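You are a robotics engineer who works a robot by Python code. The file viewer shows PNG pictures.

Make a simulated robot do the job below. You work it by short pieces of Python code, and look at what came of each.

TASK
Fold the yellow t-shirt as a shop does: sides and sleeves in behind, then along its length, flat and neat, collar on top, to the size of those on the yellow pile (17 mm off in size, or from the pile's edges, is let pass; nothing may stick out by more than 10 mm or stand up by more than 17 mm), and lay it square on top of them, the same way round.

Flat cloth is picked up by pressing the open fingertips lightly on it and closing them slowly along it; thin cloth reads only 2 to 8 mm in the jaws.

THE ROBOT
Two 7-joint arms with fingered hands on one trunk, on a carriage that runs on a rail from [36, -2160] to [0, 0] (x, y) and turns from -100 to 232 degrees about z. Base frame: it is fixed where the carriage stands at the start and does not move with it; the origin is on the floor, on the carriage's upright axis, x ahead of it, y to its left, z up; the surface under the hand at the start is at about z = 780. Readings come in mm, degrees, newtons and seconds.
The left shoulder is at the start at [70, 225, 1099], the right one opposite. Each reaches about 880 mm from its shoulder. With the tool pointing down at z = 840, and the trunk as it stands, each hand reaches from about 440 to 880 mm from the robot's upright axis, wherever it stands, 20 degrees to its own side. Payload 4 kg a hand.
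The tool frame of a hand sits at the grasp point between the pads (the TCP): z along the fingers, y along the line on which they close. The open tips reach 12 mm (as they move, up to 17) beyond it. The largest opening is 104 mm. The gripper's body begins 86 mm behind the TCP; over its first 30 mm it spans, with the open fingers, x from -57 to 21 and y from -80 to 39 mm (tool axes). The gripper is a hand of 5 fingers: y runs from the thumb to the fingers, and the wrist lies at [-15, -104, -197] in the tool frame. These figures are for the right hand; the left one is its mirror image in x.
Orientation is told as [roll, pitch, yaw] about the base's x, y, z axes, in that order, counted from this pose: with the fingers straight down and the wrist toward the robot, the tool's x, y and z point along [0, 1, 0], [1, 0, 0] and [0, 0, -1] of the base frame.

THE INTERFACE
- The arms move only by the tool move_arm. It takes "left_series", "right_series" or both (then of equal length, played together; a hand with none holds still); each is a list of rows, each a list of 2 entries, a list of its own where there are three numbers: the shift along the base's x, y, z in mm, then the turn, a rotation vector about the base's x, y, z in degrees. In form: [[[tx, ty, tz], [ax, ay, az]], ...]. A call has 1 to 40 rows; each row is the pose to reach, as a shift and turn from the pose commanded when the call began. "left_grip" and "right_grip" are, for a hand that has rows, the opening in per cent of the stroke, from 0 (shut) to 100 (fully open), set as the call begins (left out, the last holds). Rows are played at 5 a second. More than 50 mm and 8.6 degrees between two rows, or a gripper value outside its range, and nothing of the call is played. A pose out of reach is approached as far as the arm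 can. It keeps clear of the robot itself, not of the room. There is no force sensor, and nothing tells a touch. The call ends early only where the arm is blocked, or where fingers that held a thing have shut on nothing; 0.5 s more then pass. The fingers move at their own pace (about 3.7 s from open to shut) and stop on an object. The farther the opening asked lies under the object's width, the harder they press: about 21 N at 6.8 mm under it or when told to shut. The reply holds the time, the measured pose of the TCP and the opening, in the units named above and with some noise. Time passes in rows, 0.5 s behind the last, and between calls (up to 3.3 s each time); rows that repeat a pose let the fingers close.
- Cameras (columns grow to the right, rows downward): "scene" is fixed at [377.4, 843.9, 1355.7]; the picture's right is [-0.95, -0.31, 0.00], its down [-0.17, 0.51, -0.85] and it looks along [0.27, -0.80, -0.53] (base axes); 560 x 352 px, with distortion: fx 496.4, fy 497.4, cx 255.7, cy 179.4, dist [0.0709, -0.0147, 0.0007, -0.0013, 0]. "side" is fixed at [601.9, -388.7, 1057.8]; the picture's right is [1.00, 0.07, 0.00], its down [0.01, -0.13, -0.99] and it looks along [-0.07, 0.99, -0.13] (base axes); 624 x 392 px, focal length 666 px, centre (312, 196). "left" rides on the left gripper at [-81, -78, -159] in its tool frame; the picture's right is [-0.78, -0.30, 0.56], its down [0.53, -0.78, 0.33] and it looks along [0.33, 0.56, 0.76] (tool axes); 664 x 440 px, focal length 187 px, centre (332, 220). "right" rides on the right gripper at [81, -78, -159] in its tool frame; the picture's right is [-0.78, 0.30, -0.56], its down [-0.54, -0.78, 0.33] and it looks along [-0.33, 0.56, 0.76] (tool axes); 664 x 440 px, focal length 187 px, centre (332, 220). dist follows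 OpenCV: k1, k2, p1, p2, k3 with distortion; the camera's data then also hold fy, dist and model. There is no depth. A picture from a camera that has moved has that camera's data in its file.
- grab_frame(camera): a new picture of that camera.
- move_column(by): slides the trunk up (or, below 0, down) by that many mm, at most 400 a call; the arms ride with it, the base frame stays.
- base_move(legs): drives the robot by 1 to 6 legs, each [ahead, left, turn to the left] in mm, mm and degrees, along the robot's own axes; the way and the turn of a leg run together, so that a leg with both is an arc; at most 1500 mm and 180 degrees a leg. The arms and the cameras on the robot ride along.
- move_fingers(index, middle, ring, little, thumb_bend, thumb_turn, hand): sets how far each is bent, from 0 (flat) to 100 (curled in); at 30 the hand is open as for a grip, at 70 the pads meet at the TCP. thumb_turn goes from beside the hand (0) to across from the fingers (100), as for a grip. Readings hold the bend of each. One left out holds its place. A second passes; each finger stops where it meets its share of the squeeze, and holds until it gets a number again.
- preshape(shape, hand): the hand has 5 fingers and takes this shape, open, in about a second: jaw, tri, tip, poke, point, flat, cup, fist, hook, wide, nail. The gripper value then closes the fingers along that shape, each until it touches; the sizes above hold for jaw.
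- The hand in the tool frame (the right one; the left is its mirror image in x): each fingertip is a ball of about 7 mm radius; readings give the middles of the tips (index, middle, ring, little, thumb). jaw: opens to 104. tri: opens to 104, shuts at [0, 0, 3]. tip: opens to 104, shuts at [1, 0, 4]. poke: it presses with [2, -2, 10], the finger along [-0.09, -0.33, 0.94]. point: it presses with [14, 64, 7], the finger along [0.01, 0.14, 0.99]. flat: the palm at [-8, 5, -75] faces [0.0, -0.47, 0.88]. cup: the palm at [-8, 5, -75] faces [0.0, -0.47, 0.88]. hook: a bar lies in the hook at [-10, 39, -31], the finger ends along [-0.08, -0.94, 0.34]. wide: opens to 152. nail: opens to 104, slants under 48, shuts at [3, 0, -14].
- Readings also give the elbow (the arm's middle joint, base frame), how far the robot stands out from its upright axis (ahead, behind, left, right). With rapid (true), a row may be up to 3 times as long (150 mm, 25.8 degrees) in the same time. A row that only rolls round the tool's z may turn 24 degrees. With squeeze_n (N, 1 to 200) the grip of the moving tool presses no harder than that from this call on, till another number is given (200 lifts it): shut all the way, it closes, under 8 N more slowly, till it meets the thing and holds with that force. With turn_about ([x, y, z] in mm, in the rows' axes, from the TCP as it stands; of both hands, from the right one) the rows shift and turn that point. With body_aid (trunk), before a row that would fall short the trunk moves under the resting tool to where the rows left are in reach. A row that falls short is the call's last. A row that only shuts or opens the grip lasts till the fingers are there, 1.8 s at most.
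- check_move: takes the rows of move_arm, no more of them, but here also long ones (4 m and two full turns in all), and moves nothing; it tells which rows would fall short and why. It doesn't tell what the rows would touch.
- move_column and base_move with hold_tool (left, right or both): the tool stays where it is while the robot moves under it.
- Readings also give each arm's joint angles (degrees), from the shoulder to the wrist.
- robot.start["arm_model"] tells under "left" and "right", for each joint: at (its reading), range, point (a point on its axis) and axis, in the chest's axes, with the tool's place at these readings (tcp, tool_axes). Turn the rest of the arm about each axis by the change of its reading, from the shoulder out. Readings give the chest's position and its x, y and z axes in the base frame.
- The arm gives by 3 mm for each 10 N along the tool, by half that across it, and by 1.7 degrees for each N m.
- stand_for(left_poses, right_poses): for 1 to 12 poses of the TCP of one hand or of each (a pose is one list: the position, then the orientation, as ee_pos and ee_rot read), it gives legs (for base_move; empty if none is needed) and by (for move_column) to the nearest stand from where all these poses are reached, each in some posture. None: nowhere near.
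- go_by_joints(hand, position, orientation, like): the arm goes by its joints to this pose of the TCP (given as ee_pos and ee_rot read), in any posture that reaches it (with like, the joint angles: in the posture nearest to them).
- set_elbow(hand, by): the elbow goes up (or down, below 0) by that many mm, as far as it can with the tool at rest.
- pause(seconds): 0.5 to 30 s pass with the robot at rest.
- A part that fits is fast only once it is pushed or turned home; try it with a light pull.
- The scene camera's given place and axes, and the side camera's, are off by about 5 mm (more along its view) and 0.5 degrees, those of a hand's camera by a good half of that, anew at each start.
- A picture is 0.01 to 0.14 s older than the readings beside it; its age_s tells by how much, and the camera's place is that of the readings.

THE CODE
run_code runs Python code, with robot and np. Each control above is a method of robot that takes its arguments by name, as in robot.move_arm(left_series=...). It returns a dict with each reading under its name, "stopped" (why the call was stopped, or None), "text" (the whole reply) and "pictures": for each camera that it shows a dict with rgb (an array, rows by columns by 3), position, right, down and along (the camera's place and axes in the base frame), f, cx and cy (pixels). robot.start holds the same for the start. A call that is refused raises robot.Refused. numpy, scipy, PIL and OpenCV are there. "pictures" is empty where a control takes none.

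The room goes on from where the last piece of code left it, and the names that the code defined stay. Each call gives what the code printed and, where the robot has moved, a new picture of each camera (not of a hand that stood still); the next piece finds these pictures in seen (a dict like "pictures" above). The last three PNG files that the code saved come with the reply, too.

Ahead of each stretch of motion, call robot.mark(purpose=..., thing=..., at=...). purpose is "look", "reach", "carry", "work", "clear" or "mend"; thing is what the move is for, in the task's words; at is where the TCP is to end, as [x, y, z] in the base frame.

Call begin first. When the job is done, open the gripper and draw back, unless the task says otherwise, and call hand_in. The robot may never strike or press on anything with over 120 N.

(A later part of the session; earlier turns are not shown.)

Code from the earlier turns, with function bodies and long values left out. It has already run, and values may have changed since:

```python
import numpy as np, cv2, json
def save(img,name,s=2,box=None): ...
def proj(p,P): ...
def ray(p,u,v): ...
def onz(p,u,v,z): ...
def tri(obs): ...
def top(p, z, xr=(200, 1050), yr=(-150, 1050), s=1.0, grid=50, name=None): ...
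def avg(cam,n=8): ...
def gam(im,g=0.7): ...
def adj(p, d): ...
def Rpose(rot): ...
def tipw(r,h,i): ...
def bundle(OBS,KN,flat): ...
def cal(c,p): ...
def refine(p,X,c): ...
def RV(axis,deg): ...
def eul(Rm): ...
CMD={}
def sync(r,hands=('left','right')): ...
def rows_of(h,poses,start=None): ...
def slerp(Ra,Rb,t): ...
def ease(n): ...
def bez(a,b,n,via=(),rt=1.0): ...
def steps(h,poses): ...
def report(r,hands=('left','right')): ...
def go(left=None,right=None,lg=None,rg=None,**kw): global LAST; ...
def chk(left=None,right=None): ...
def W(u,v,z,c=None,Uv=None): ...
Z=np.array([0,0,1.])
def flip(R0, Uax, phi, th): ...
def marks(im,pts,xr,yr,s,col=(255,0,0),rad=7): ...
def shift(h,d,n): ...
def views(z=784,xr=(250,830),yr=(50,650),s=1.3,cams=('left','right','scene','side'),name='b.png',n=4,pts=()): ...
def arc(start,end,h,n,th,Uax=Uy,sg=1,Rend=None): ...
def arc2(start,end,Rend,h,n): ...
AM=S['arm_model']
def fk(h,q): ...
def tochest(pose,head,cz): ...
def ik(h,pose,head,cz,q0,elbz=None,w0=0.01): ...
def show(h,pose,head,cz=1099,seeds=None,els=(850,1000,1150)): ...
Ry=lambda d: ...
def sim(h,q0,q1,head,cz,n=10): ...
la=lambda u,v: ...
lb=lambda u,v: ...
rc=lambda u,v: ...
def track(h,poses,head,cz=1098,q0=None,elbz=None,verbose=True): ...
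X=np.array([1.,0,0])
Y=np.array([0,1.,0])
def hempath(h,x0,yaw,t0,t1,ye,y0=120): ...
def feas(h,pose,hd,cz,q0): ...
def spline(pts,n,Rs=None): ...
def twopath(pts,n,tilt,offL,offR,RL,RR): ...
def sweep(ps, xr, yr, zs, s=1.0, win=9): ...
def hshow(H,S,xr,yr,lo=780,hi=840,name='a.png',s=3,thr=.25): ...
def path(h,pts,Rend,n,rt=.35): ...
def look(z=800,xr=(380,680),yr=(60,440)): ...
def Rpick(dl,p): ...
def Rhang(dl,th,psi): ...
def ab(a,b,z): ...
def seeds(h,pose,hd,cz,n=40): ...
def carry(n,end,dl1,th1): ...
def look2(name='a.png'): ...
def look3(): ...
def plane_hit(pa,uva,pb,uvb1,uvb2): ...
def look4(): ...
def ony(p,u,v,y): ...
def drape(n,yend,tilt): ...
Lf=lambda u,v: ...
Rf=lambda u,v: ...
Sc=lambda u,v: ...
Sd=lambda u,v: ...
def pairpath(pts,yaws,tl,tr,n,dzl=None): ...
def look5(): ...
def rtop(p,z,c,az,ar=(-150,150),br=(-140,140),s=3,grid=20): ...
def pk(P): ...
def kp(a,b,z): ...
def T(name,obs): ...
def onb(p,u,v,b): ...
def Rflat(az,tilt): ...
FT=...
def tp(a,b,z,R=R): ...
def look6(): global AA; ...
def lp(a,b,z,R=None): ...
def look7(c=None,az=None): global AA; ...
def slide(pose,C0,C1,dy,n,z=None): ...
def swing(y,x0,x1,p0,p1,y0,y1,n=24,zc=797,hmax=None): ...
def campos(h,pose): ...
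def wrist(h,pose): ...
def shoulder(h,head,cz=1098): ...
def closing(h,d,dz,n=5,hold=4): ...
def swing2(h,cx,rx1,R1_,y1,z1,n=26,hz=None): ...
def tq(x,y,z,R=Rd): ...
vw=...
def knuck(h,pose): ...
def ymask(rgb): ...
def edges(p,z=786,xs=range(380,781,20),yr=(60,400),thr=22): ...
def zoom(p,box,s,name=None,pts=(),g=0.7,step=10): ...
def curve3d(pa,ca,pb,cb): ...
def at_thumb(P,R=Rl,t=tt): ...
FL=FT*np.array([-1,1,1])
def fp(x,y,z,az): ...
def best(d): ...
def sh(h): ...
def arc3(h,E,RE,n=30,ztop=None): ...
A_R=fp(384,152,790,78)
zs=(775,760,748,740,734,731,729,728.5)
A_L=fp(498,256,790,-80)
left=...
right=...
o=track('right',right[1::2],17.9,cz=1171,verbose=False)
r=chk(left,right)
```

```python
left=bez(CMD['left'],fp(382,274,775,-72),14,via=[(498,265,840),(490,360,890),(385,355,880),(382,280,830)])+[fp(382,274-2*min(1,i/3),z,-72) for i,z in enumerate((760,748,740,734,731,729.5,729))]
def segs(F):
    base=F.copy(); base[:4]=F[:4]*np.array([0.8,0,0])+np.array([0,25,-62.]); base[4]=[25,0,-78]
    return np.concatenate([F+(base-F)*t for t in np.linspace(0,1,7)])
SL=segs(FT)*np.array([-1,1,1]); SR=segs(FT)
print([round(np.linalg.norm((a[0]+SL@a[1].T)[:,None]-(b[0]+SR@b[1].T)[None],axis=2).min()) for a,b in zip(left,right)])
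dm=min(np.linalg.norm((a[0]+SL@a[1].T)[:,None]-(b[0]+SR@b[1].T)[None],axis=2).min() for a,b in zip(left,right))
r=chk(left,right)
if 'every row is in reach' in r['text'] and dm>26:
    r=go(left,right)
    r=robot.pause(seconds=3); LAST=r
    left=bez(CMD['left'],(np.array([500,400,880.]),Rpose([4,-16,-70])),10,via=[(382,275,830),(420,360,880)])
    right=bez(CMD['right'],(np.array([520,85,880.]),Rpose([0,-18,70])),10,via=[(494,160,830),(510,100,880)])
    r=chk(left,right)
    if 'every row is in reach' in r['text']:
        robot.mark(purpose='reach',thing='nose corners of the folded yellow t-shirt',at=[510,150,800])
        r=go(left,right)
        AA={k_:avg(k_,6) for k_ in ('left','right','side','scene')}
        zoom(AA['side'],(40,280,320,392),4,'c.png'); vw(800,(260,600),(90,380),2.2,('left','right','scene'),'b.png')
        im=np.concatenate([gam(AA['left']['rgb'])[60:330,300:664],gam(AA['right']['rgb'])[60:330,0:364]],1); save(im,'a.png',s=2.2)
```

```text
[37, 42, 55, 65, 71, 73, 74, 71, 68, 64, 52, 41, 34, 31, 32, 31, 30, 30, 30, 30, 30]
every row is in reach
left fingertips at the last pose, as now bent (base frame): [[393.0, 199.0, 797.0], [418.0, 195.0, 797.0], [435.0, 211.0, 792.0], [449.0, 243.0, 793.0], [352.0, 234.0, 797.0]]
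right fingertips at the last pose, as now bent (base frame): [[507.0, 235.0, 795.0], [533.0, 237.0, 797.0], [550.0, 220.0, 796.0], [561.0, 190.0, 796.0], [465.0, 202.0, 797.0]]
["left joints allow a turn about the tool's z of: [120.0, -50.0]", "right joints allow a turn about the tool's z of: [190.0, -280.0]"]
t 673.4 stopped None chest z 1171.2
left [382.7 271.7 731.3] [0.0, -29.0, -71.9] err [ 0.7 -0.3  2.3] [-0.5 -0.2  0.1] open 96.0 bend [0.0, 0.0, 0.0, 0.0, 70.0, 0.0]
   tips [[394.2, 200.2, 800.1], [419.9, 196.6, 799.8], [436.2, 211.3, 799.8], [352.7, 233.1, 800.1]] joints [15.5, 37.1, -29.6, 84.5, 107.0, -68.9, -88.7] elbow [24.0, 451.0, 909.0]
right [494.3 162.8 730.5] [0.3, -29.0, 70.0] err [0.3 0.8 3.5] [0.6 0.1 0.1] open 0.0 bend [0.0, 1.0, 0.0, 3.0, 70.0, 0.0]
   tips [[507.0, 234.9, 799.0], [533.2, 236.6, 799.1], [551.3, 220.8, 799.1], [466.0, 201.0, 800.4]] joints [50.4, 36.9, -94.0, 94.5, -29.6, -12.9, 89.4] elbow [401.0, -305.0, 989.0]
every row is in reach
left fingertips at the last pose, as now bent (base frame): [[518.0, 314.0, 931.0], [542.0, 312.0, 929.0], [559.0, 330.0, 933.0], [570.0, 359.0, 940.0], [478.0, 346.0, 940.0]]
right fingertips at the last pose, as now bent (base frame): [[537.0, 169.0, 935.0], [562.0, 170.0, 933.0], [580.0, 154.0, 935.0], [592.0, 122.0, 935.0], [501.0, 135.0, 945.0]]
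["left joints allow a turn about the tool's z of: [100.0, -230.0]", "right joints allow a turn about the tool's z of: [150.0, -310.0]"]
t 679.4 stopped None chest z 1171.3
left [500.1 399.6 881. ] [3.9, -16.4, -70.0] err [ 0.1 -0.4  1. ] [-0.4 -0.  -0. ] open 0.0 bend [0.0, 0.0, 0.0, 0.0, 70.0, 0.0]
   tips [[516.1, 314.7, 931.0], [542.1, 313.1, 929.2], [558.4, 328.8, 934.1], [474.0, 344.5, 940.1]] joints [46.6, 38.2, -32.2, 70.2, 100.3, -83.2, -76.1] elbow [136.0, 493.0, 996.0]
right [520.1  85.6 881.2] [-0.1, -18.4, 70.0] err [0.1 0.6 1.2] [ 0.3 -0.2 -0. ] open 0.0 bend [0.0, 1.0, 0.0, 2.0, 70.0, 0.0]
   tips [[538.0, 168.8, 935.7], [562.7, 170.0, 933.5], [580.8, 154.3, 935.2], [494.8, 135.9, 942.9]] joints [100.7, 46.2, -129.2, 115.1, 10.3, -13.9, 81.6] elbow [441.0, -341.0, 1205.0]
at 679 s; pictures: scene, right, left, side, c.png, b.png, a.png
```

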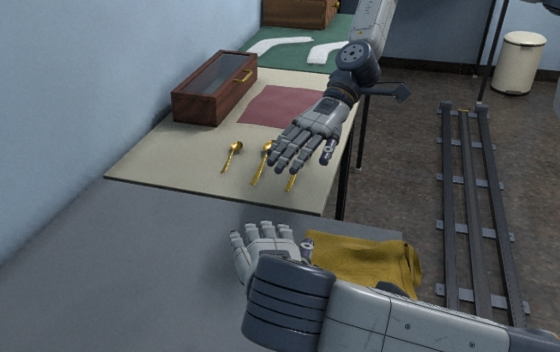

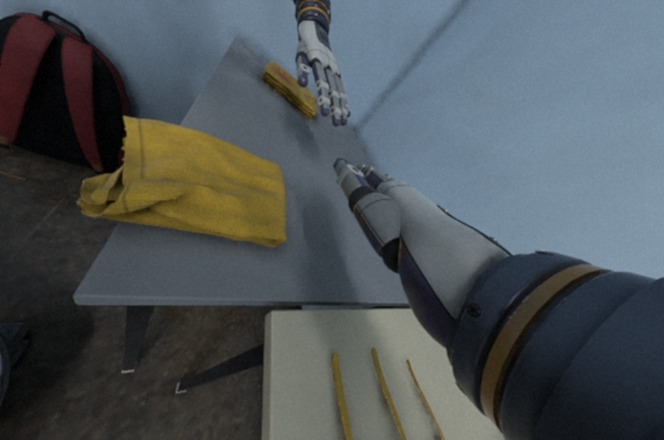

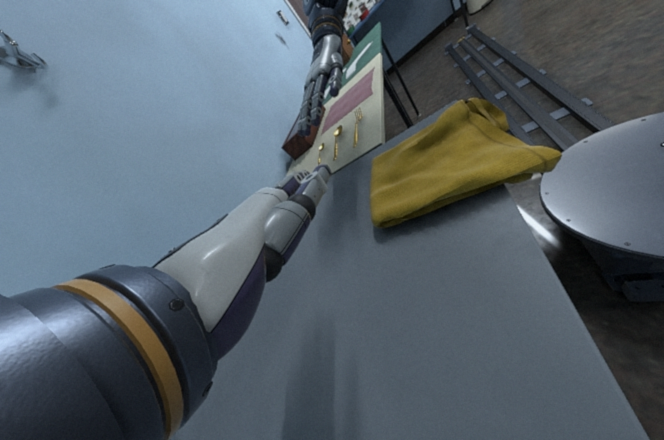

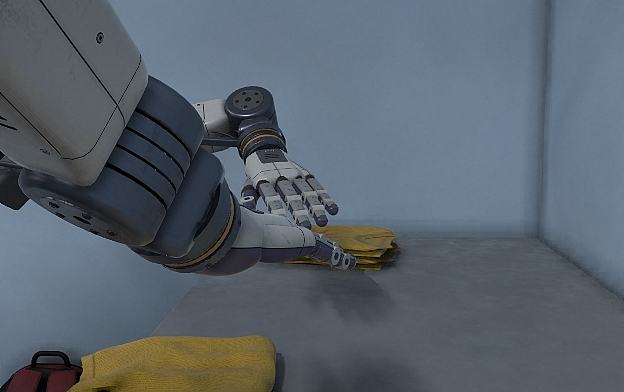

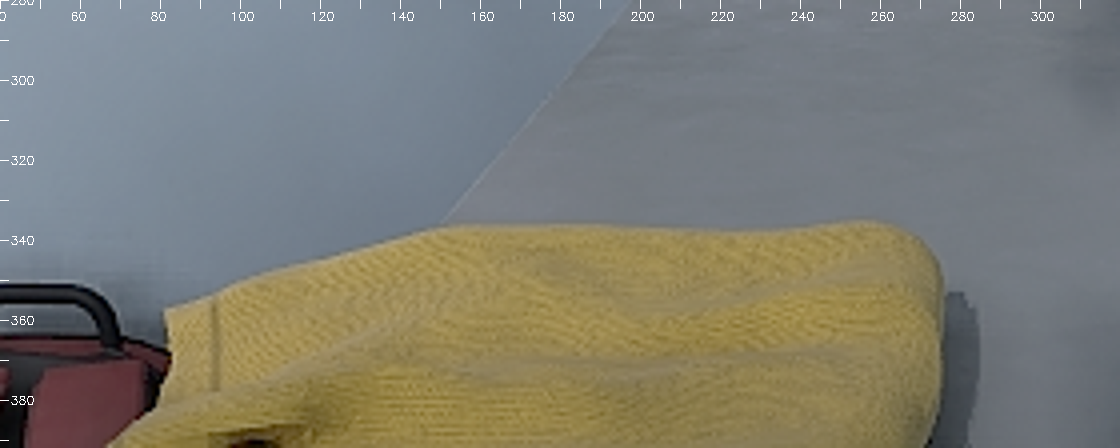

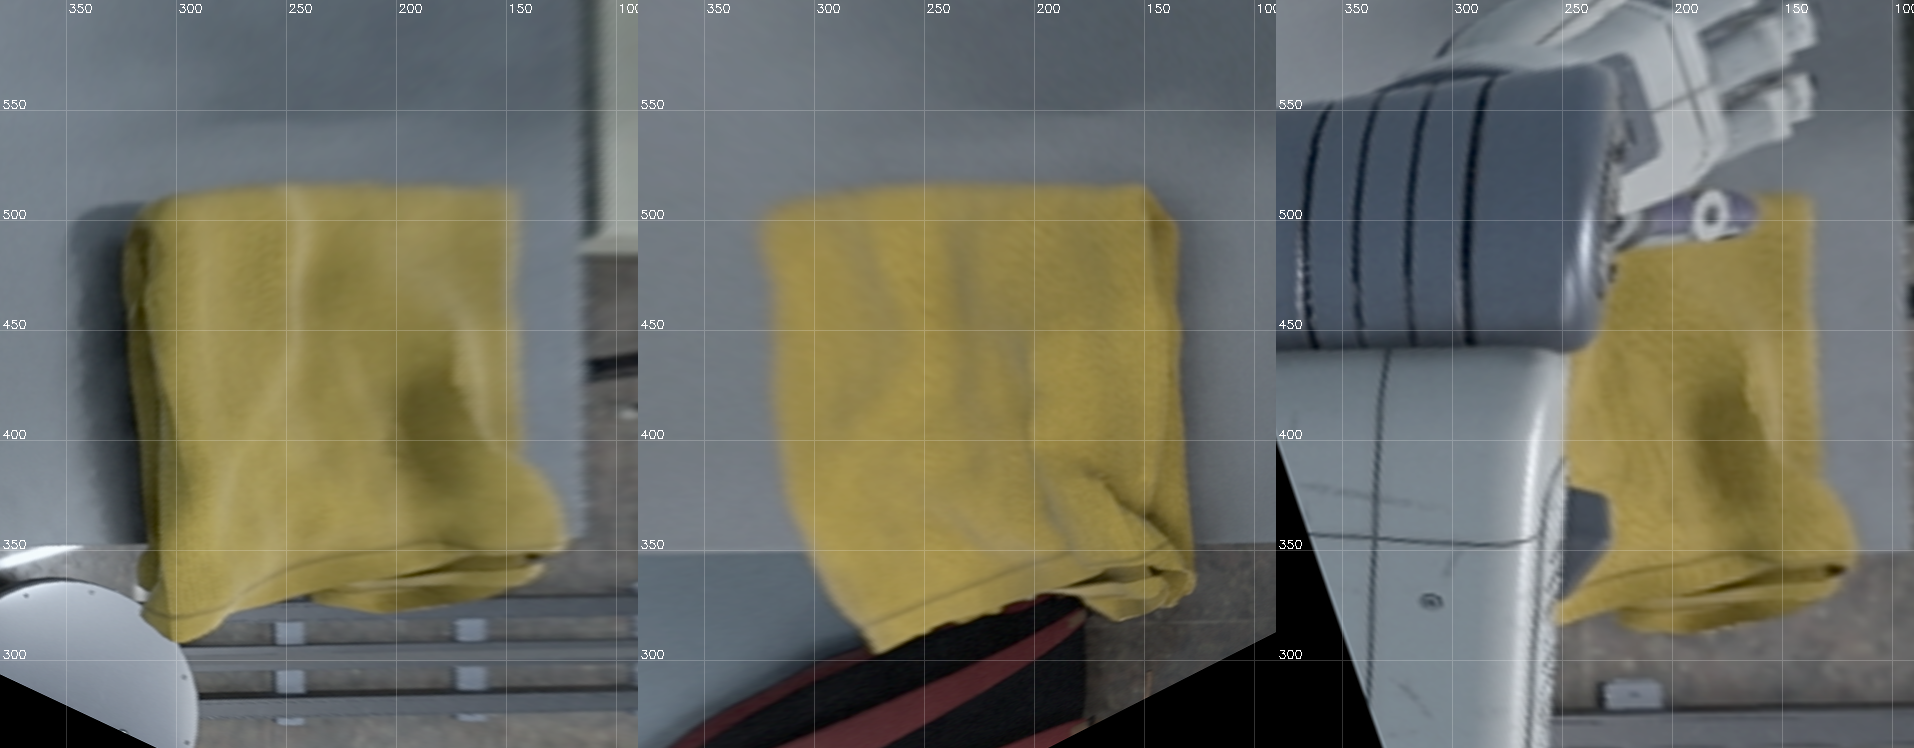

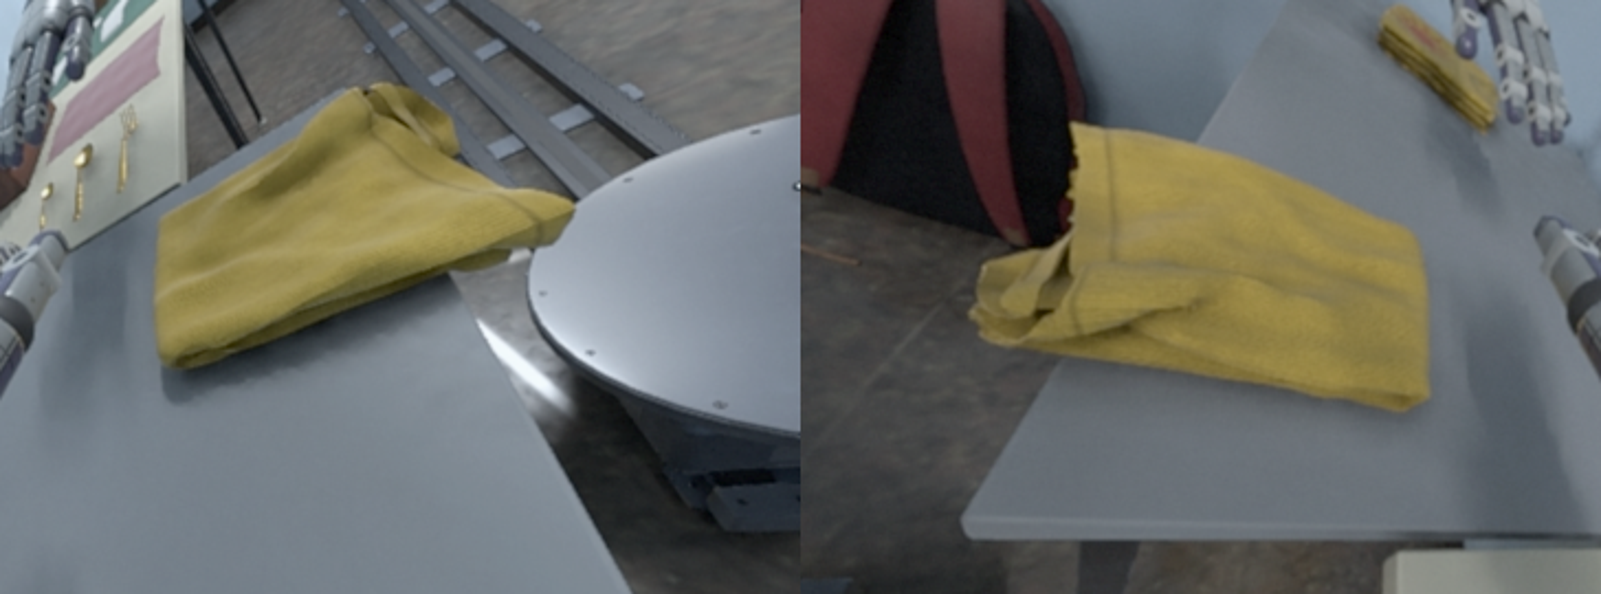

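```python
pl,pr,ps,pd=[cal(c,AA[c]) for c in('left','right','scene','side')]
print('right nose corner',tri([(pr,285.5,241),(pl,373,159)]),onz(pr,277,246,784))
print('left nose corner',tri([(pl,374,220),(pr,280,165)]),onz(pl,379,227,784))
print('hem left',tri([(pl,561,153),(pr,123,116)]))
TJ4={'right':np.array([[6,28,3.7],[-11,28,4.3],[-28,28.5,0.3],[0,-28.5,3.4]]),'left':np.array([[-6,28,3.7],[11,28,4.3],[28,28.5,0.3],[0,-28.5,3.4]])}
thL=np.array([480,296,798.5]); thR=np.array([487,168,796.5])
RLg=RV(Z,-11)@Rpose([-11,5,0]); RRg=RV(Z,19)@Rpose([12,5,0])
Lq=(thL-RLg@TJ4['left'][3],RLg); Rq=(thR-RRg@TJ4['right'][3],RRg)
print(Lq[0],Rq[0],np.linalg.norm(campos('left',Lq)-campos('right',Rq)),(Lq[0]+TJ4['left']@RLg.T).round(1),(Rq[0]+TJ4['right']@RRg.T).round(1))
left=bez(CMD['left'],Lq,16,via=[np.array([505,330,880.]),Lq[0]+np.array([0,0,55.])],rt=0.85); right=bez(CMD['right'],Rq,16,via=[np.array([515,140,880.]),Rq[0]+np.array([0,0,55.])],rt=0.85)
print(min(np.linalg.norm(campos('left',a)-campos('right',b)) for a,b in zip(left,right)))
o=track('right',right[1::2],17.9,cz=1171,verbose=False); print([round(np.linalg.norm(e-np.array([602,-389,1058]))) for _,_,e in o])
r=chk(left,right)
```

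```text
right nose corner (array([511.94080448, 143.87117862, 802.54591173]), [array([ 0.3, -0. ]), array([ 0.2, -0. ])]) [507.68893872 145.01142542 784.        ]
left nose corner (array([500.52943344, 307.49699194, 808.96704934]), [array([ 0.2, -0. ]), array([ 0.2, -0. ])]) [507.2564258  303.36555278 784.        ]
hem left (array([299.76906942, 282.40339917, 787.30721178]), [array([ 2. , -1.1]), array([1.6, 1. ])])
[508.27924436 291.16396479 799.34089344] [514.34894327 176.66936457 797.32910787] 55.03072109823602 [[534.2 279.4 794.4]
 [537.  295.7 790.6]
 [540.9 312.8 791.2]
 [480.  296.  798.5]] [[538.4 192.  792.5]
 [543.4 176.2 788.4]
 [549.6 159.9 788.8]
 [487.  168.  796.5]]
55.03072109823602
[226, 230, 238, 249, 260, 268, 270, 269]
every row is in reach
left fingertips at the last pose, as now bent (base frame): [[603.0, 265.0, 818.0], [616.0, 285.0, 807.0], [613.0, 308.0, 809.0], [597.0, 336.0, 819.0], [563.0, 250.0, 849.0]]
right fingertips at the last pose, as now bent (base frame): [[606.0, 215.0, 817.0], [620.0, 198.0, 807.0], [620.0, 174.0, 807.0], [605.0, 145.0, 813.0], [562.0, 226.0, 848.0]]
at 679 s; pictures: scene, side
```

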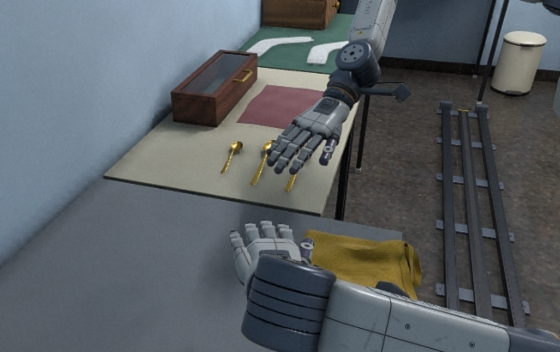

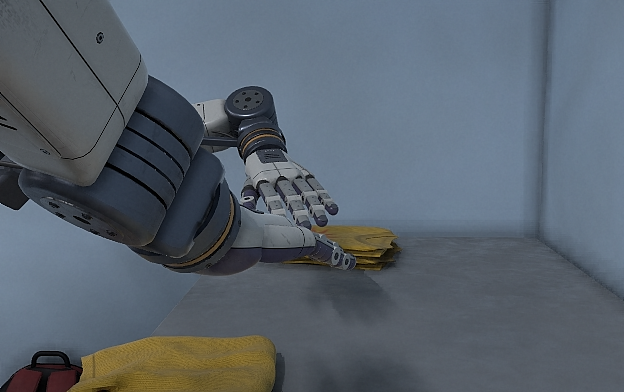

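```python
import linecache
ks=sorted([k for k in linecache.cache if k.startswith('code')],key=lambda s:int(''.join(c for c in s if c.isdigit()) or 0))
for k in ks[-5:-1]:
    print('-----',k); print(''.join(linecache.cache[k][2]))
AA={k:avg(k,3) for k in ('left','right','scene','side')}
save(gam(AA['scene']['rgb']),'a.png',s=2)
save(gam(AA['side']['rgb']),'b.png',s=2)
im=np.concatenate([gam(AA['left']['rgb']),gam(AA['right']['rgb'])],1)
save(im,'c.png',s=1.2)
```

```text
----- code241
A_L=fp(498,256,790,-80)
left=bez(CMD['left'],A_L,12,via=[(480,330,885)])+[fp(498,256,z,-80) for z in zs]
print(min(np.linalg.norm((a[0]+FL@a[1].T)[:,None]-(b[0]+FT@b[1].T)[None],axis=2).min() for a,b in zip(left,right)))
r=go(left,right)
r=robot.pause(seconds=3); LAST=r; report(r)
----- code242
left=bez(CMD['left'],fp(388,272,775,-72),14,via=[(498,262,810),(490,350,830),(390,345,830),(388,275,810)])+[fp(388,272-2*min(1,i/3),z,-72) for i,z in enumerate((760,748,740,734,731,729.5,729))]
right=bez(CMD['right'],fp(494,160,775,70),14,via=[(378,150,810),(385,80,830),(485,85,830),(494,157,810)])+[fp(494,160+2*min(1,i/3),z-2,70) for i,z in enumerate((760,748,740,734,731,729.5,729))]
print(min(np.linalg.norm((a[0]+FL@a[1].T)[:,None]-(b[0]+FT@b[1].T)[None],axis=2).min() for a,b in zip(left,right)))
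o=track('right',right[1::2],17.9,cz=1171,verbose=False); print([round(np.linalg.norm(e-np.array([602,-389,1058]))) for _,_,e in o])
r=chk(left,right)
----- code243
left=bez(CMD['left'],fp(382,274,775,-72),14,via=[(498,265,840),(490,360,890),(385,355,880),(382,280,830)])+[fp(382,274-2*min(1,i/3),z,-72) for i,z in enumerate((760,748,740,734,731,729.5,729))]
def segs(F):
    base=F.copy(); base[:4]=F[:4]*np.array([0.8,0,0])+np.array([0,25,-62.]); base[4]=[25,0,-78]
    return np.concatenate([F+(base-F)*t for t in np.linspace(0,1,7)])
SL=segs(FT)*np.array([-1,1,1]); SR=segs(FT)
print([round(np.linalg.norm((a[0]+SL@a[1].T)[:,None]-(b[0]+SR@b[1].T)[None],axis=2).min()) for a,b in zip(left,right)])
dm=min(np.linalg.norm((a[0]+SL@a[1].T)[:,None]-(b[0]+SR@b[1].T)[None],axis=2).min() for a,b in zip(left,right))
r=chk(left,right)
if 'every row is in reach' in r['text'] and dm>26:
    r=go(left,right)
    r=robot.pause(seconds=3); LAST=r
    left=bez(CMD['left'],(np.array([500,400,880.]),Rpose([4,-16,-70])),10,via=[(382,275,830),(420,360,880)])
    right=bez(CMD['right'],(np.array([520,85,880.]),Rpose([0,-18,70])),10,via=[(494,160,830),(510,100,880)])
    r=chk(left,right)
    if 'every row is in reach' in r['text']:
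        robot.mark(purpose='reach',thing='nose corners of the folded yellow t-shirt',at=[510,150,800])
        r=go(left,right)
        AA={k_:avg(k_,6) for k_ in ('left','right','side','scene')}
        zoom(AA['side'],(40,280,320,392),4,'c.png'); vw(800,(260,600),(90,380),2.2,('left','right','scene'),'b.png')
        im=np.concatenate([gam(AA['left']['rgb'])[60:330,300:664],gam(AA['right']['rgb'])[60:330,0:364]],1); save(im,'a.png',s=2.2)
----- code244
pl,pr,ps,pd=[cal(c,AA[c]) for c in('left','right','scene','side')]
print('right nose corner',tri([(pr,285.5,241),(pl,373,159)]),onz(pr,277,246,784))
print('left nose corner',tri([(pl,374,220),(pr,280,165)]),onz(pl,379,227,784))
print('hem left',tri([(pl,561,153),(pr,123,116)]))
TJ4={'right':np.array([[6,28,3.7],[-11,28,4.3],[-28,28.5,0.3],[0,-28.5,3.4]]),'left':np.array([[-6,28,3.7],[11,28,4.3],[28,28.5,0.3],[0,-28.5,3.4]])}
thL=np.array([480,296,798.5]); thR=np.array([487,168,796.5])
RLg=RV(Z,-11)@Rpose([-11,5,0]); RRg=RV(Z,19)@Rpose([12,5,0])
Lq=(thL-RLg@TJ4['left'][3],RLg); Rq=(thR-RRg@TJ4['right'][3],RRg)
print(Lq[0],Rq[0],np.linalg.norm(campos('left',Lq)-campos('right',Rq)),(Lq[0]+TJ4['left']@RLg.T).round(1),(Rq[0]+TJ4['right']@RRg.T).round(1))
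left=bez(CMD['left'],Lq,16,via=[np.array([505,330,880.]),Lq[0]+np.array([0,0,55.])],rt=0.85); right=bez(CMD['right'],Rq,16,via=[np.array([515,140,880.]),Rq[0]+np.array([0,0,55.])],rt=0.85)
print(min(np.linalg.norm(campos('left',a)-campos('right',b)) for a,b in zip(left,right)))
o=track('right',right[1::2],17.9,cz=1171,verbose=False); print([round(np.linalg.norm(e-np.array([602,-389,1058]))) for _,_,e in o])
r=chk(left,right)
at 679 s; pictures: a.png, b.png, c.png
```

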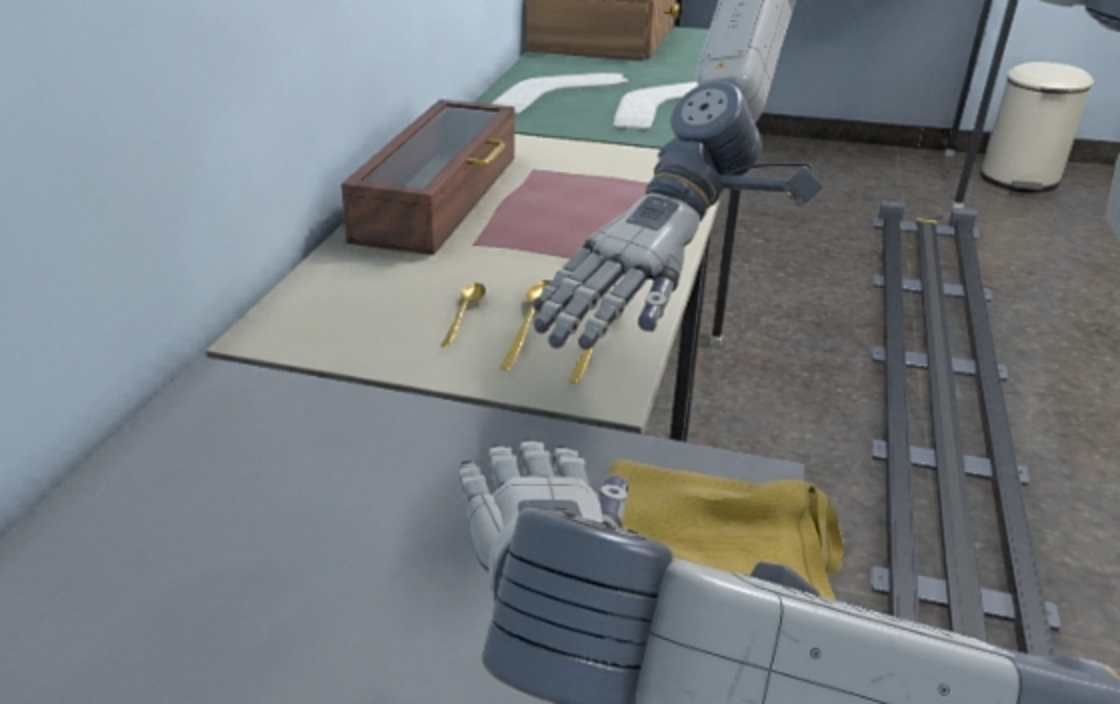

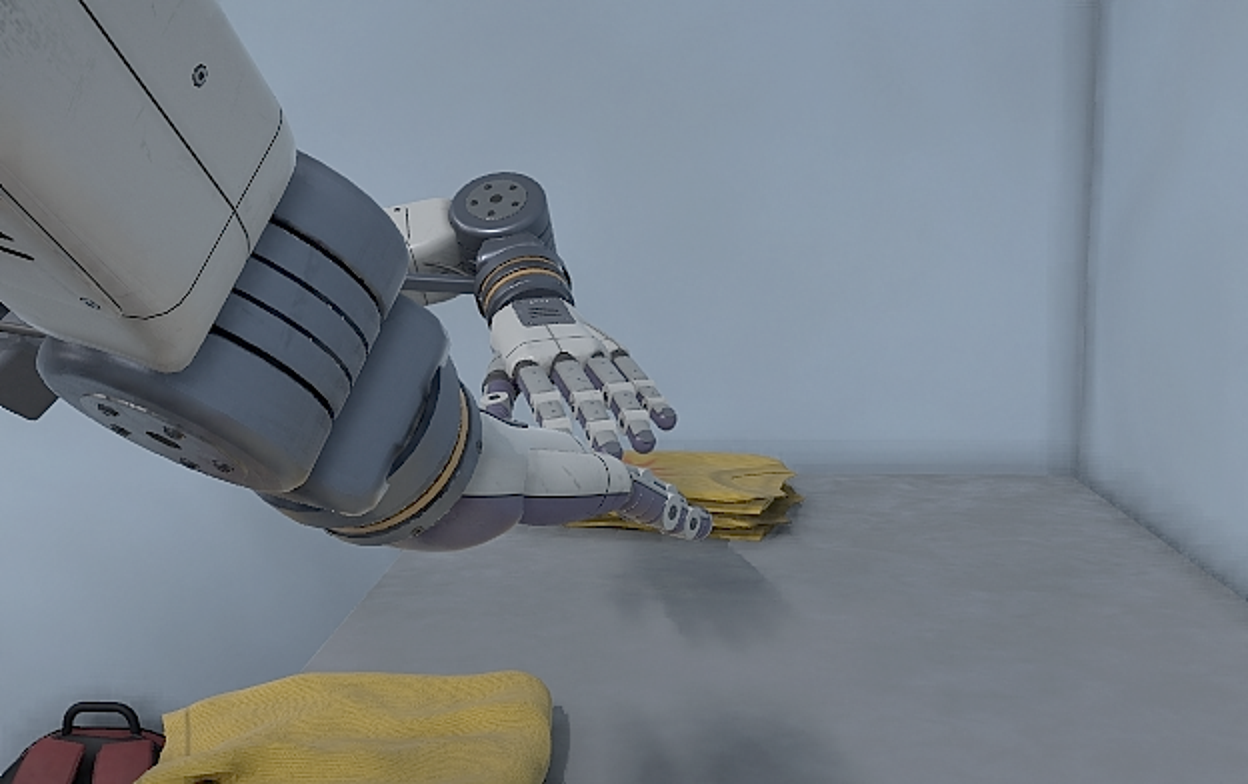

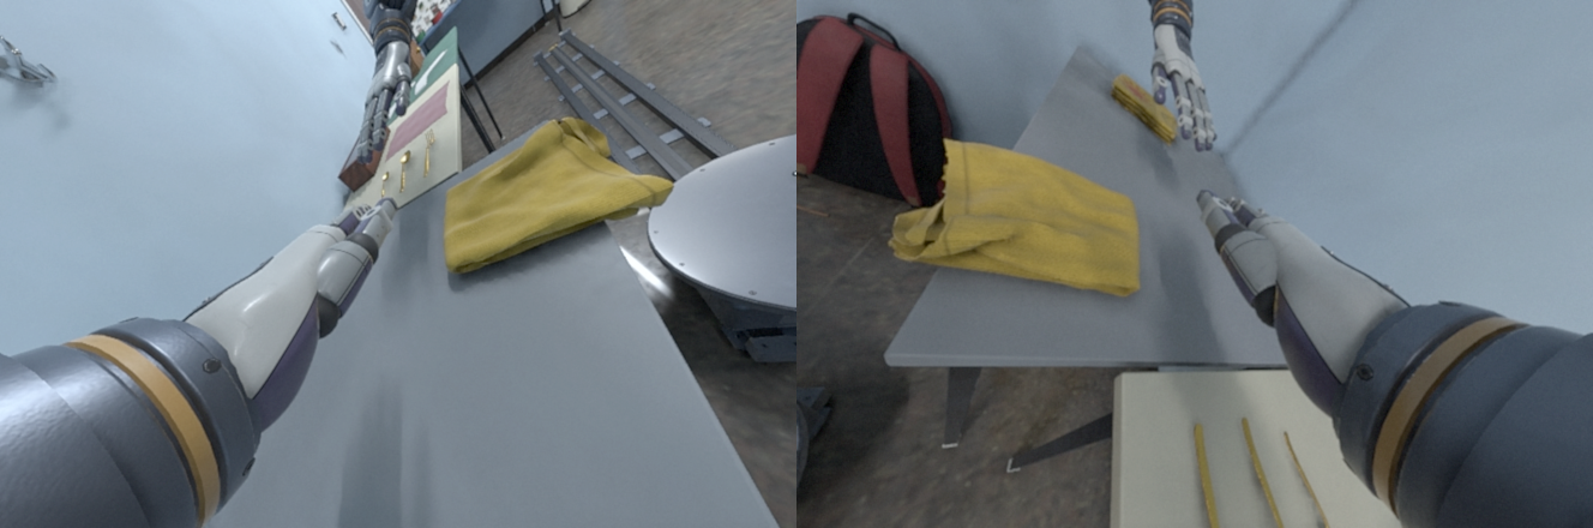

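```python
AA={k:avg(k,6) for k in ('left','right','scene','side')}
zoom(AA['right'],(60,100,310,260),5,'a.png')
zoom(AA['left'],(355,85,580,240),5,'b.png')
zoom(AA['scene'],(290,215,440,315),7,'c.png')
print(LAST['text'])
```

```text
clock: 679.4
left_ee_pos: [500.1, 399.6, 881.0]
left_ee_rot: [3.9, -16.4, -70.0]
left_opening: 0.0
left_shape: flat
left_bend: [0.0, 0.0, 0.0, 0.0, 70.0, 0.0]
left_fingertips: [[-12.3, 95.9, -24.8], [11.2, 105.4, -18.5], [32.3, 98.0, -24.4], [54.5, 75.8, -37.2], [-40.2, 57.8, -47.4]]
left_joint angles: [46.6, 38.2, -32.2, 70.2, 100.3, -83.2, -76.1]
left_elbow: [136.0, 493.0, 996.0]
right_ee_pos: [520.1, 85.6, 881.2]
right_ee_rot: [-0.1, -18.4, 70.0]
right_opening: 0.0
right_shape: flat
right_bend: [0.0, 1.0, 0.0, 2.0, 70.0, 0.0]
right_fingertips: [[11.6, 97.2, -25.1], [-11.2, 105.6, -20.0], [-33.6, 98.0, -24.3], [-53.4, 74.0, -32.7], [40.9, 56.1, -46.4]]
right_joint angles: [100.7, 46.2, -129.2, 115.1, 10.3, -13.9, 81.6]
right_elbow: [441.0, -341.0, 1205.0]
left joints allow a turn about the tool's z of: [100.0, -230.0]
right joints allow a turn about the tool's z of: [150.0, -310.0]
trunk travel left (down, up): [-666.0, 274.0]
robot x, y, heading: [1.2, 5.1, 17.9]
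stands out: [660.0, 820.0, 500.0, 2310.0]
chest position: [-0.1, 0.2, 1171.3]
chest axes: [[0.9516, 0.3075, 0.0002], [-0.3075, 0.9516, -0.0001], [-0.0002, 0.0, 1.0]]
at 679 s; pictures: a.png, b.png, c.png
```

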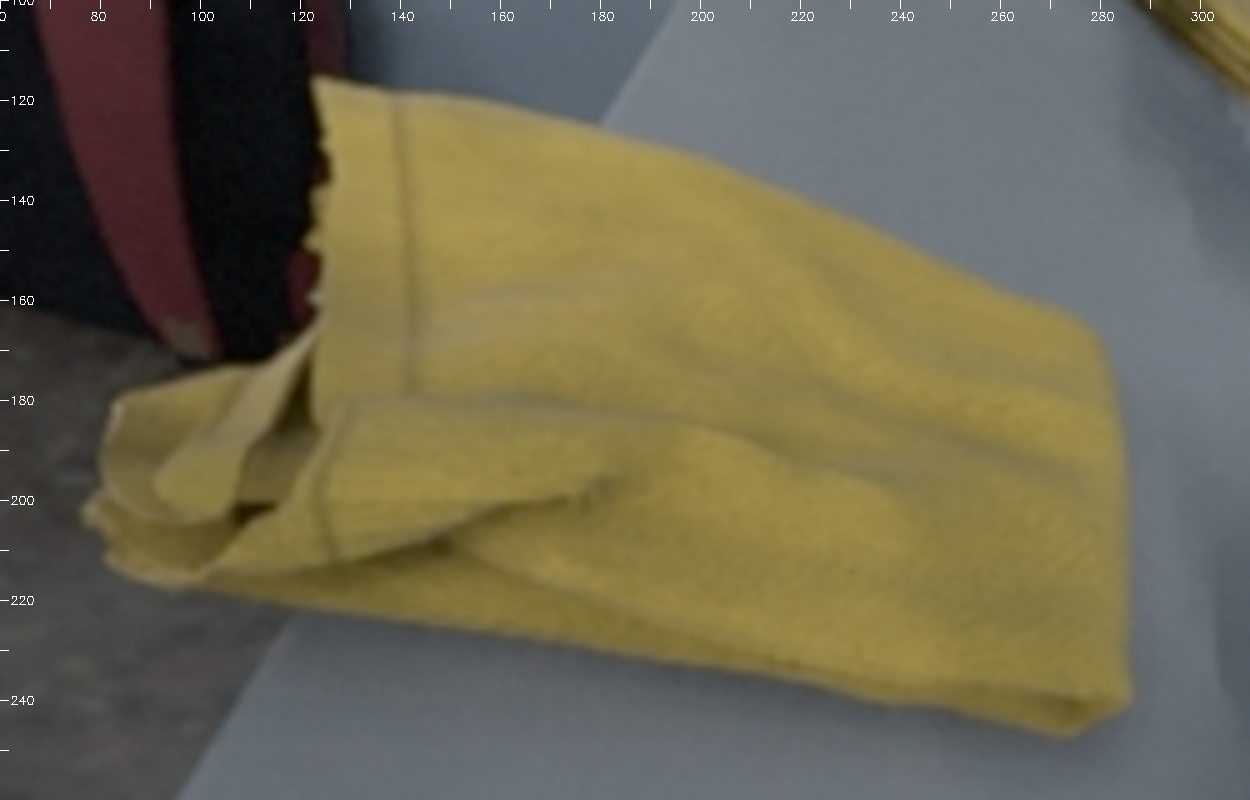

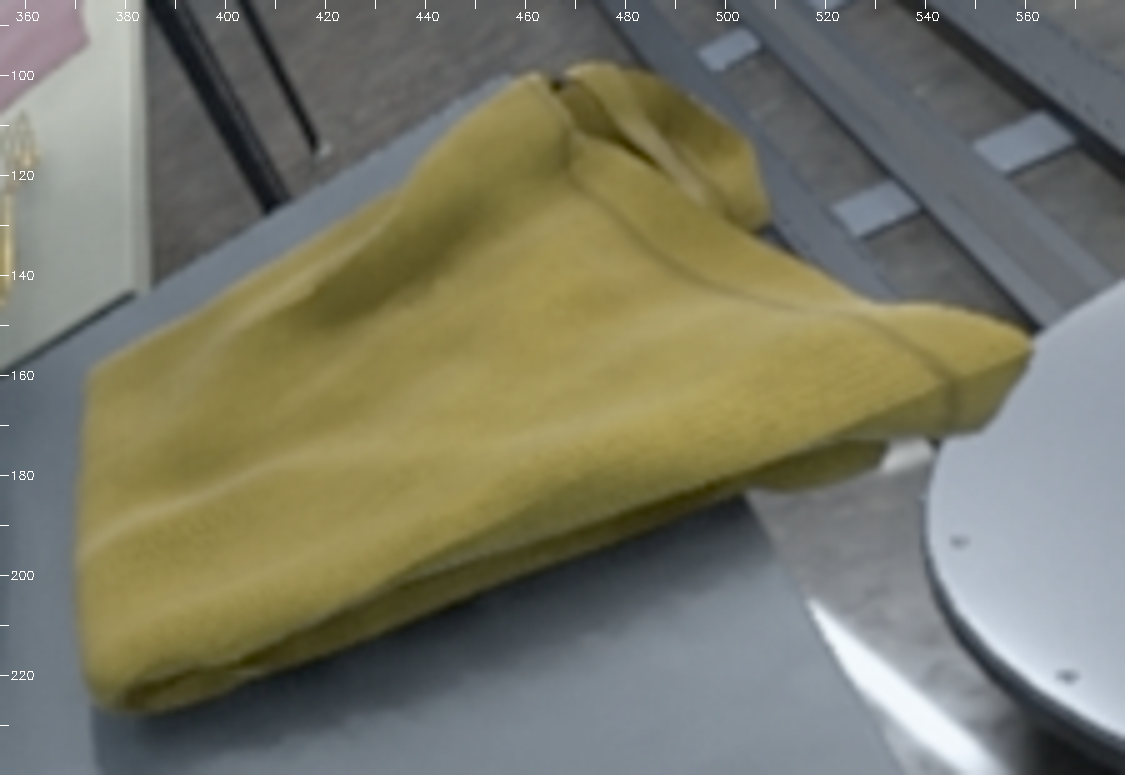

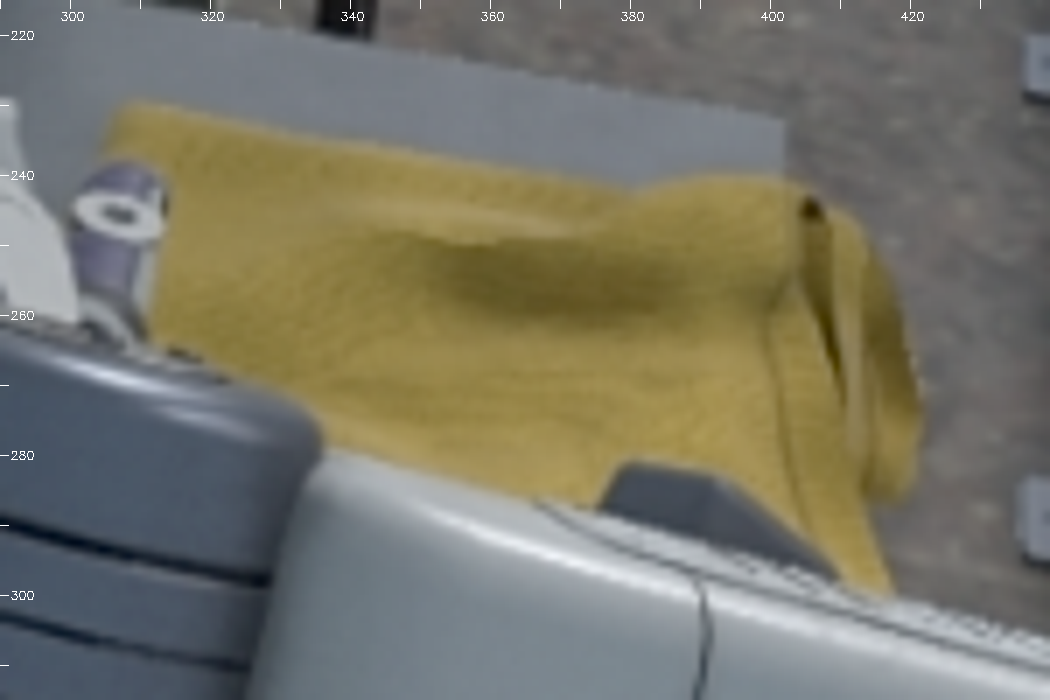

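```python
fT=np.array([0,0.877,0.477]); nT=np.array([0,-0.477,0.877])
def Rpalm(az,tilt,roll=0): return RV(Z,az)@RV(Y,tilt)@RV(X,180+roll)@Rflat(0,0)
MT=np.array([0,105.4,-18.5])   # point level with the middle fingertip, on the hand's mid line x=0
HC=np.array([12.,105.4,-18.5])
def pu(tip,az,tilt,roll=0):
    R=Rpalm(az,tilt,roll); return (np.array(tip,float)-R@HC,R)
rng=np.random.default_rng(0)
def sols(h,pose,head,cz,n=14):
    rg=np.array(AM[h]['range']); out=[]
    for i in range(n):
        q0=rg[:,0]+(rg[:,1]-rg[:,0])*rng.uniform(0.15,0.85,7)
        q,e,el=ik(h,pose,head,cz,q0)
        if e<1: out.append((int(np.minimum(q-rg[:,0],rg[:,1]-q).min()),q.round().astype(int).tolist(),el.round().astype(int).tolist()))
    return sorted(out,reverse=True)[:4]
for name,ps,hd,cz in [('edge y450',pu((340,450,775),18,0),0,1171),('edge y450 hd-15',pu((340,450,775),18,0),-15,1171),('edge y500 hd 0',pu((340,500,775),18,0),0,1171),('edge y400 hd 0',pu((340,400,775),10,0),0,1171),
    ('pile far',pu(ab(510,889,900),5,15),-12,1130),('pile mid',pu(ab(450,889,835),5,35),-12,1130),('pile mid50',pu(ab(450,889,835),5,50),-12,1130),('pile near',pu(ab(310,889,835),5,50),-12,1130)]:
    print(name,'wrist',wrist('left',ps).round(),'d',round(np.linalg.norm(wrist('left',ps)-shoulder('left',hd,cz))),'cam',campos('left',ps).round())
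    for s in sols('left',ps,hd,cz): print('   ',s)
```

```text
edge y450 wrist [ 85. 364. 718.] d 474 cam [ 94. 468. 739.]
    (11, [-47, 28, -3, 95, 47, 72, 161], [-135, 385, 951])
    (9, [-33, -14, 41, 95, -18, 59, -149], [-98, 157, 882])
    (3, [-12, 62, -71, 95, -94, -111, -36], [38, 516, 997])
    (0, [32, -18, 133, 95, -89, 115, -111], [235, 136, 886])
edge y450 hd-15 wrist [ 85. 364. 718.] d 484 cam [ 94. 468. 739.]
    (9, [-53, 46, -24, 93, 74, 105, 152], [11, 476, 1009])
    (7, [-52, -1, 26, 93, -156, -67, 3], [-120, 271, 947])
    (4, [-49, 50, -33, 93, -101, -111, -30], [39, 487, 1011])
    (1, [-31, -22, 61, 93, -19, 66, -143], [-57, 134, 891])
edge y500 hd 0 wrist [ 85. 414. 718.] d 491 cam [ 94. 518. 739.]
    (23, [-41, 52, -26, 91, -109, -91, -24], [-57, 488, 996])
    (19, [-47, 34, -2, 91, -129, -74, -15], [-123, 413, 963])
    (17, [-45, 20, 12, 91, -146, -64, -3], [-143, 346, 934])
    (9, [-39, 3, 30, 91, 6, 57, -163], [-129, 255, 897])
edge y400 hd 0 wrist [ 75. 350. 718.] d 470 cam [ 99. 452. 739.]
    (22, [-39, 49, -33, 96, 63, 90, 150], [-60, 476, 981])
    (9, [-18, 60, -65, 96, -104, -105, -36], [21, 510, 991])
    (5, [-11, 61, -74, 96, -101, -109, -37], [40, 513, 992])
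    (3, [-6, 62, -81, 96, 81, 112, 142], [54, 515, 993])
pile far wrist [362. 777. 915.] d 659 cam [399. 876. 924.]
    (15, [40, 76, -118, 18, -80, -68, 55], [240, 512, 1047])
    (15, [35, 60, 104, 17, 56, -72, 73], [261, 485, 1001])
    (15, [34, 60, 101, 17, 60, -71, 73], [260, 485, 999])
    (15, [30, 59, 90, 17, 75, -69, 74], [253, 486, 995])
pile mid wrist [325. 788. 943.] d 646 cam [362. 887. 936.]
    (29, [43, 58, 113, 32, 19, -79, 82], [280, 476, 1006])
    (29, [39, 87, -108, 32, 73, 58, -121], [205, 532, 1096])
    (29, [36, 87, -104, 32, -108, -57, 59], [204, 533, 1096])
    (29, [27, 87, -93, 32, -110, -57, 59], [202, 533, 1095])
pile mid50 wrist [ 361.  791. 1005.] d 647 cam [395. 890. 987.]
    (28, [56, 90, -103, 31, 28, 46, -97], [201, 535, 1114])
    (28, [52, 90, -99, 31, 28, 46, -97], [201, 535, 1114])
    (28, [49, 90, -95, 31, 28, 46, -97], [201, 535, 1114])
    (28, [35, 90, -81, 31, 27, 46, -97], [201, 535, 1113])
pile near wrist [ 222.  812. 1005.] d 628 cam [256. 911. 987.]
    (38, [-13, 57, 88, 43, 75, -76, 109], [140, 504, 967])
    (33, [-3, 57, 94, 43, 61, -82, 106], [168, 498, 964])
    (32, [123, 79, 114, 43, -73, -77, 63], [230, 526, 1150])
    (29, [124, 118, -114, 44, -43, 54, -78], [70, 532, 1043])
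at 679 s; pictures: none, as the robot has not moved
```

```python
thL=np.array([480,292.5,798.5]); thR=np.array([487,166,796.5])
RLg=RV(Z,-14)@Rpose([-12,5,0]); RRg=RV(Z,22)@Rpose([12,5,0])
Lq=(thL-RLg@TJ4['left'][3],RLg); Rq=(thR-RRg@TJ4['right'][3],RRg)
print(Lq[0],Rq[0],np.linalg.norm(campos('left',Lq)-campos('right',Rq)),(Lq[0]+TJ4['left']@RLg.T).round(1),(Rq[0]+TJ4['right']@RRg.T).round(1))
def closed(q,d=15,dz=-1.5):
    y=q[1][:,1].copy(); y[2]=0; y/=np.linalg.norm(y); return (q[0]-y*d+Z*dz,q[1])
Lc,Rc=closed(Lq),closed(Rq)
print('cam sep closed',np.linalg.norm(campos('left',Lc)-campos('right',Rc)))
from scipy.interpolate import PchipInterpolator as PC
def rigid(Lc,Rc,keys,n,yaw0=4.):
    # keys: t, x,y,z of the midpoint, yaw, pitch, extra separation
    K=np.array(keys,float); f=PC(K[:,0],K[:,1:]); M=(Lc[0]+Rc[0])/2; u=Lc[0]-Rc[0]; u/=np.linalg.norm(u)
    L=[];R=[]
    for t in np.linspace(K[0,0],K[-1,0],n+1)[1:]:
        x,y,z,yw,pt,ex=f(t); Q=RV(Z,yw)@RV(Y,pt)@RV(Z,-yaw0); P=np.array([x,y,z])
        L.append((P+Q@(Lc[0]-M+u*ex/2),Q@Lc[1])); R.append((P+Q@(Rc[0]-M-u*ex/2),Q@Rc[1]))
    return L,R
M=(Lc[0]+Rc[0])/2; print(M)
for yc in (410,440):
    keys=[[0,*M,4,0,0],[4,M[0]+5,M[1]+2,860,4,3,2],[9,530,255,975,3,0,3],[13,548,340,1008,1,-8,3],[17,545,yc-8,1003,0,-14,3],[20,510,yc,965,0,-22,3],[23,445,yc,915,0,-35,3],[26,380,yc,855,0,-45,3],[30,335,yc,806,0,-50,3]]
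    L,R=rigid(Lc,Rc,keys,30)
    print(yc,[round(np.linalg.norm(wrist('right',p)-shoulder('right',17.9,1171))) for p in R[::2]],[round(np.linalg.norm(wrist('left',p)-shoulder('left',17.9,1171))) for p in L[::2]])
    print(wrist('right',R[-1]).round(),wrist('left',L[-1]).round(),campos('right',R[-1]).round(),campos('left',L[-1]).round())
    r=chk([Lq,Lc]+L,[Rq,Rc]+R)
pts=[Lq[0]+RLg@t for t in TJ4['left']]+[Rq[0]+RRg@t for t in TJ4['right']]
zoom(cal('left',AA['left']),(345,130,460,240),7,'a.png',pts=[p*np.array([1,1,0])+Z*(804 if i%4==3 else 781) for i,p in enumerate(pts)])
zoom(cal('right',AA['right']),(210,140,325,260),7,'b.png',pts=[p*np.array([1,1,0])+Z*(804 if i%4==3 else 781) for i,p in enumerate(pts)])
```

```text
[508.00045719 286.24724244 799.32910787] [513.85774301 176.0888166  797.32910787] 61.27330921486415 [[533.3 273.1 794.5]
 [536.9 289.2 790.4]
 [541.6 306.  790.8]
 [480.  292.5 798.5]] [[537.  192.6 792.5]
 [542.9 177.2 788.4]
 [549.9 161.2 788.8]
 [487.  166.  796.5]]
cam sep closed 70.53588970815122
[496.69800325 230.17289429 796.82910787]
410 [447, 442, 438, 441, 452, 476, 506, 529, 542, 531, 512, 501, 508, 524, 539] [477, 475, 472, 476, 487, 502, 518, 530, 534, 511, 475, 442, 431, 436, 446]
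[141. 269. 882.] [141. 551. 884.] [151. 373. 863.] [151. 447. 866.]
right hand would fall short: row 29, 30, 31, 32 (row 29: the arm would meet the robot's body; short by 8.0 mm and 1.0 degrees; no clear posture reaches the last pose from here; it does with the tool turned by [3.0, 13.0, 6.0] degrees about the base axes; with body_aid the robot looks for a place from which the rows are in reach)
left fingertips at the last pose, as now bent (base frame): [[379.0, 434.0, 890.0], [398.0, 452.0, 894.0], [397.0, 476.0, 894.0], [381.0, 505.0, 891.0], [329.0, 424.0, 877.0]]
right fingertips at the last pose, as now bent (base frame): [[380.0, 386.0, 888.0], [397.0, 368.0, 893.0], [397.0, 344.0, 892.0], [382.0, 316.0, 884.0], [329.0, 397.0, 875.0]]
440 [447, 442, 438, 441, 452, 475, 506, 543, 567, 557, 539, 529, 536, 551, 565] [477, 475, 472, 476, 487, 501, 518, 539, 552, 530, 496, 464, 453, 458, 467]
[141. 299. 882.] [141. 581. 884.] [151. 403. 863.] [151. 477. 866.]
right hand would fall short: row 27, 28, 29, 30, 31, 32 (row 27: the arm would meet the robot's body; short by 4.0 mm and 0.0 degrees; no clear posture reaches the last pose from here; it does with the tool turned by [7.0, 26.0, 12.0] degrees about the base axes; with body_aid the robot looks for a place from which the rows are in reach)
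left fingertips at the last pose, as now bent (base frame): [[379.0, 464.0, 890.0], [398.0, 482.0, 894.0], [397.0, 506.0, 894.0], [381.0, 535.0, 891.0], [329.0, 454.0, 877.0]]
right fingertips at the last pose, as now bent (base frame): [[380.0, 416.0, 888.0], [397.0, 398.0, 893.0], [397.0, 374.0, 892.0], [382.0, 346.0, 884.0], [329.0, 427.0, 875.0]]
at 679 s; pictures: scene, side, a.png, b.png
```

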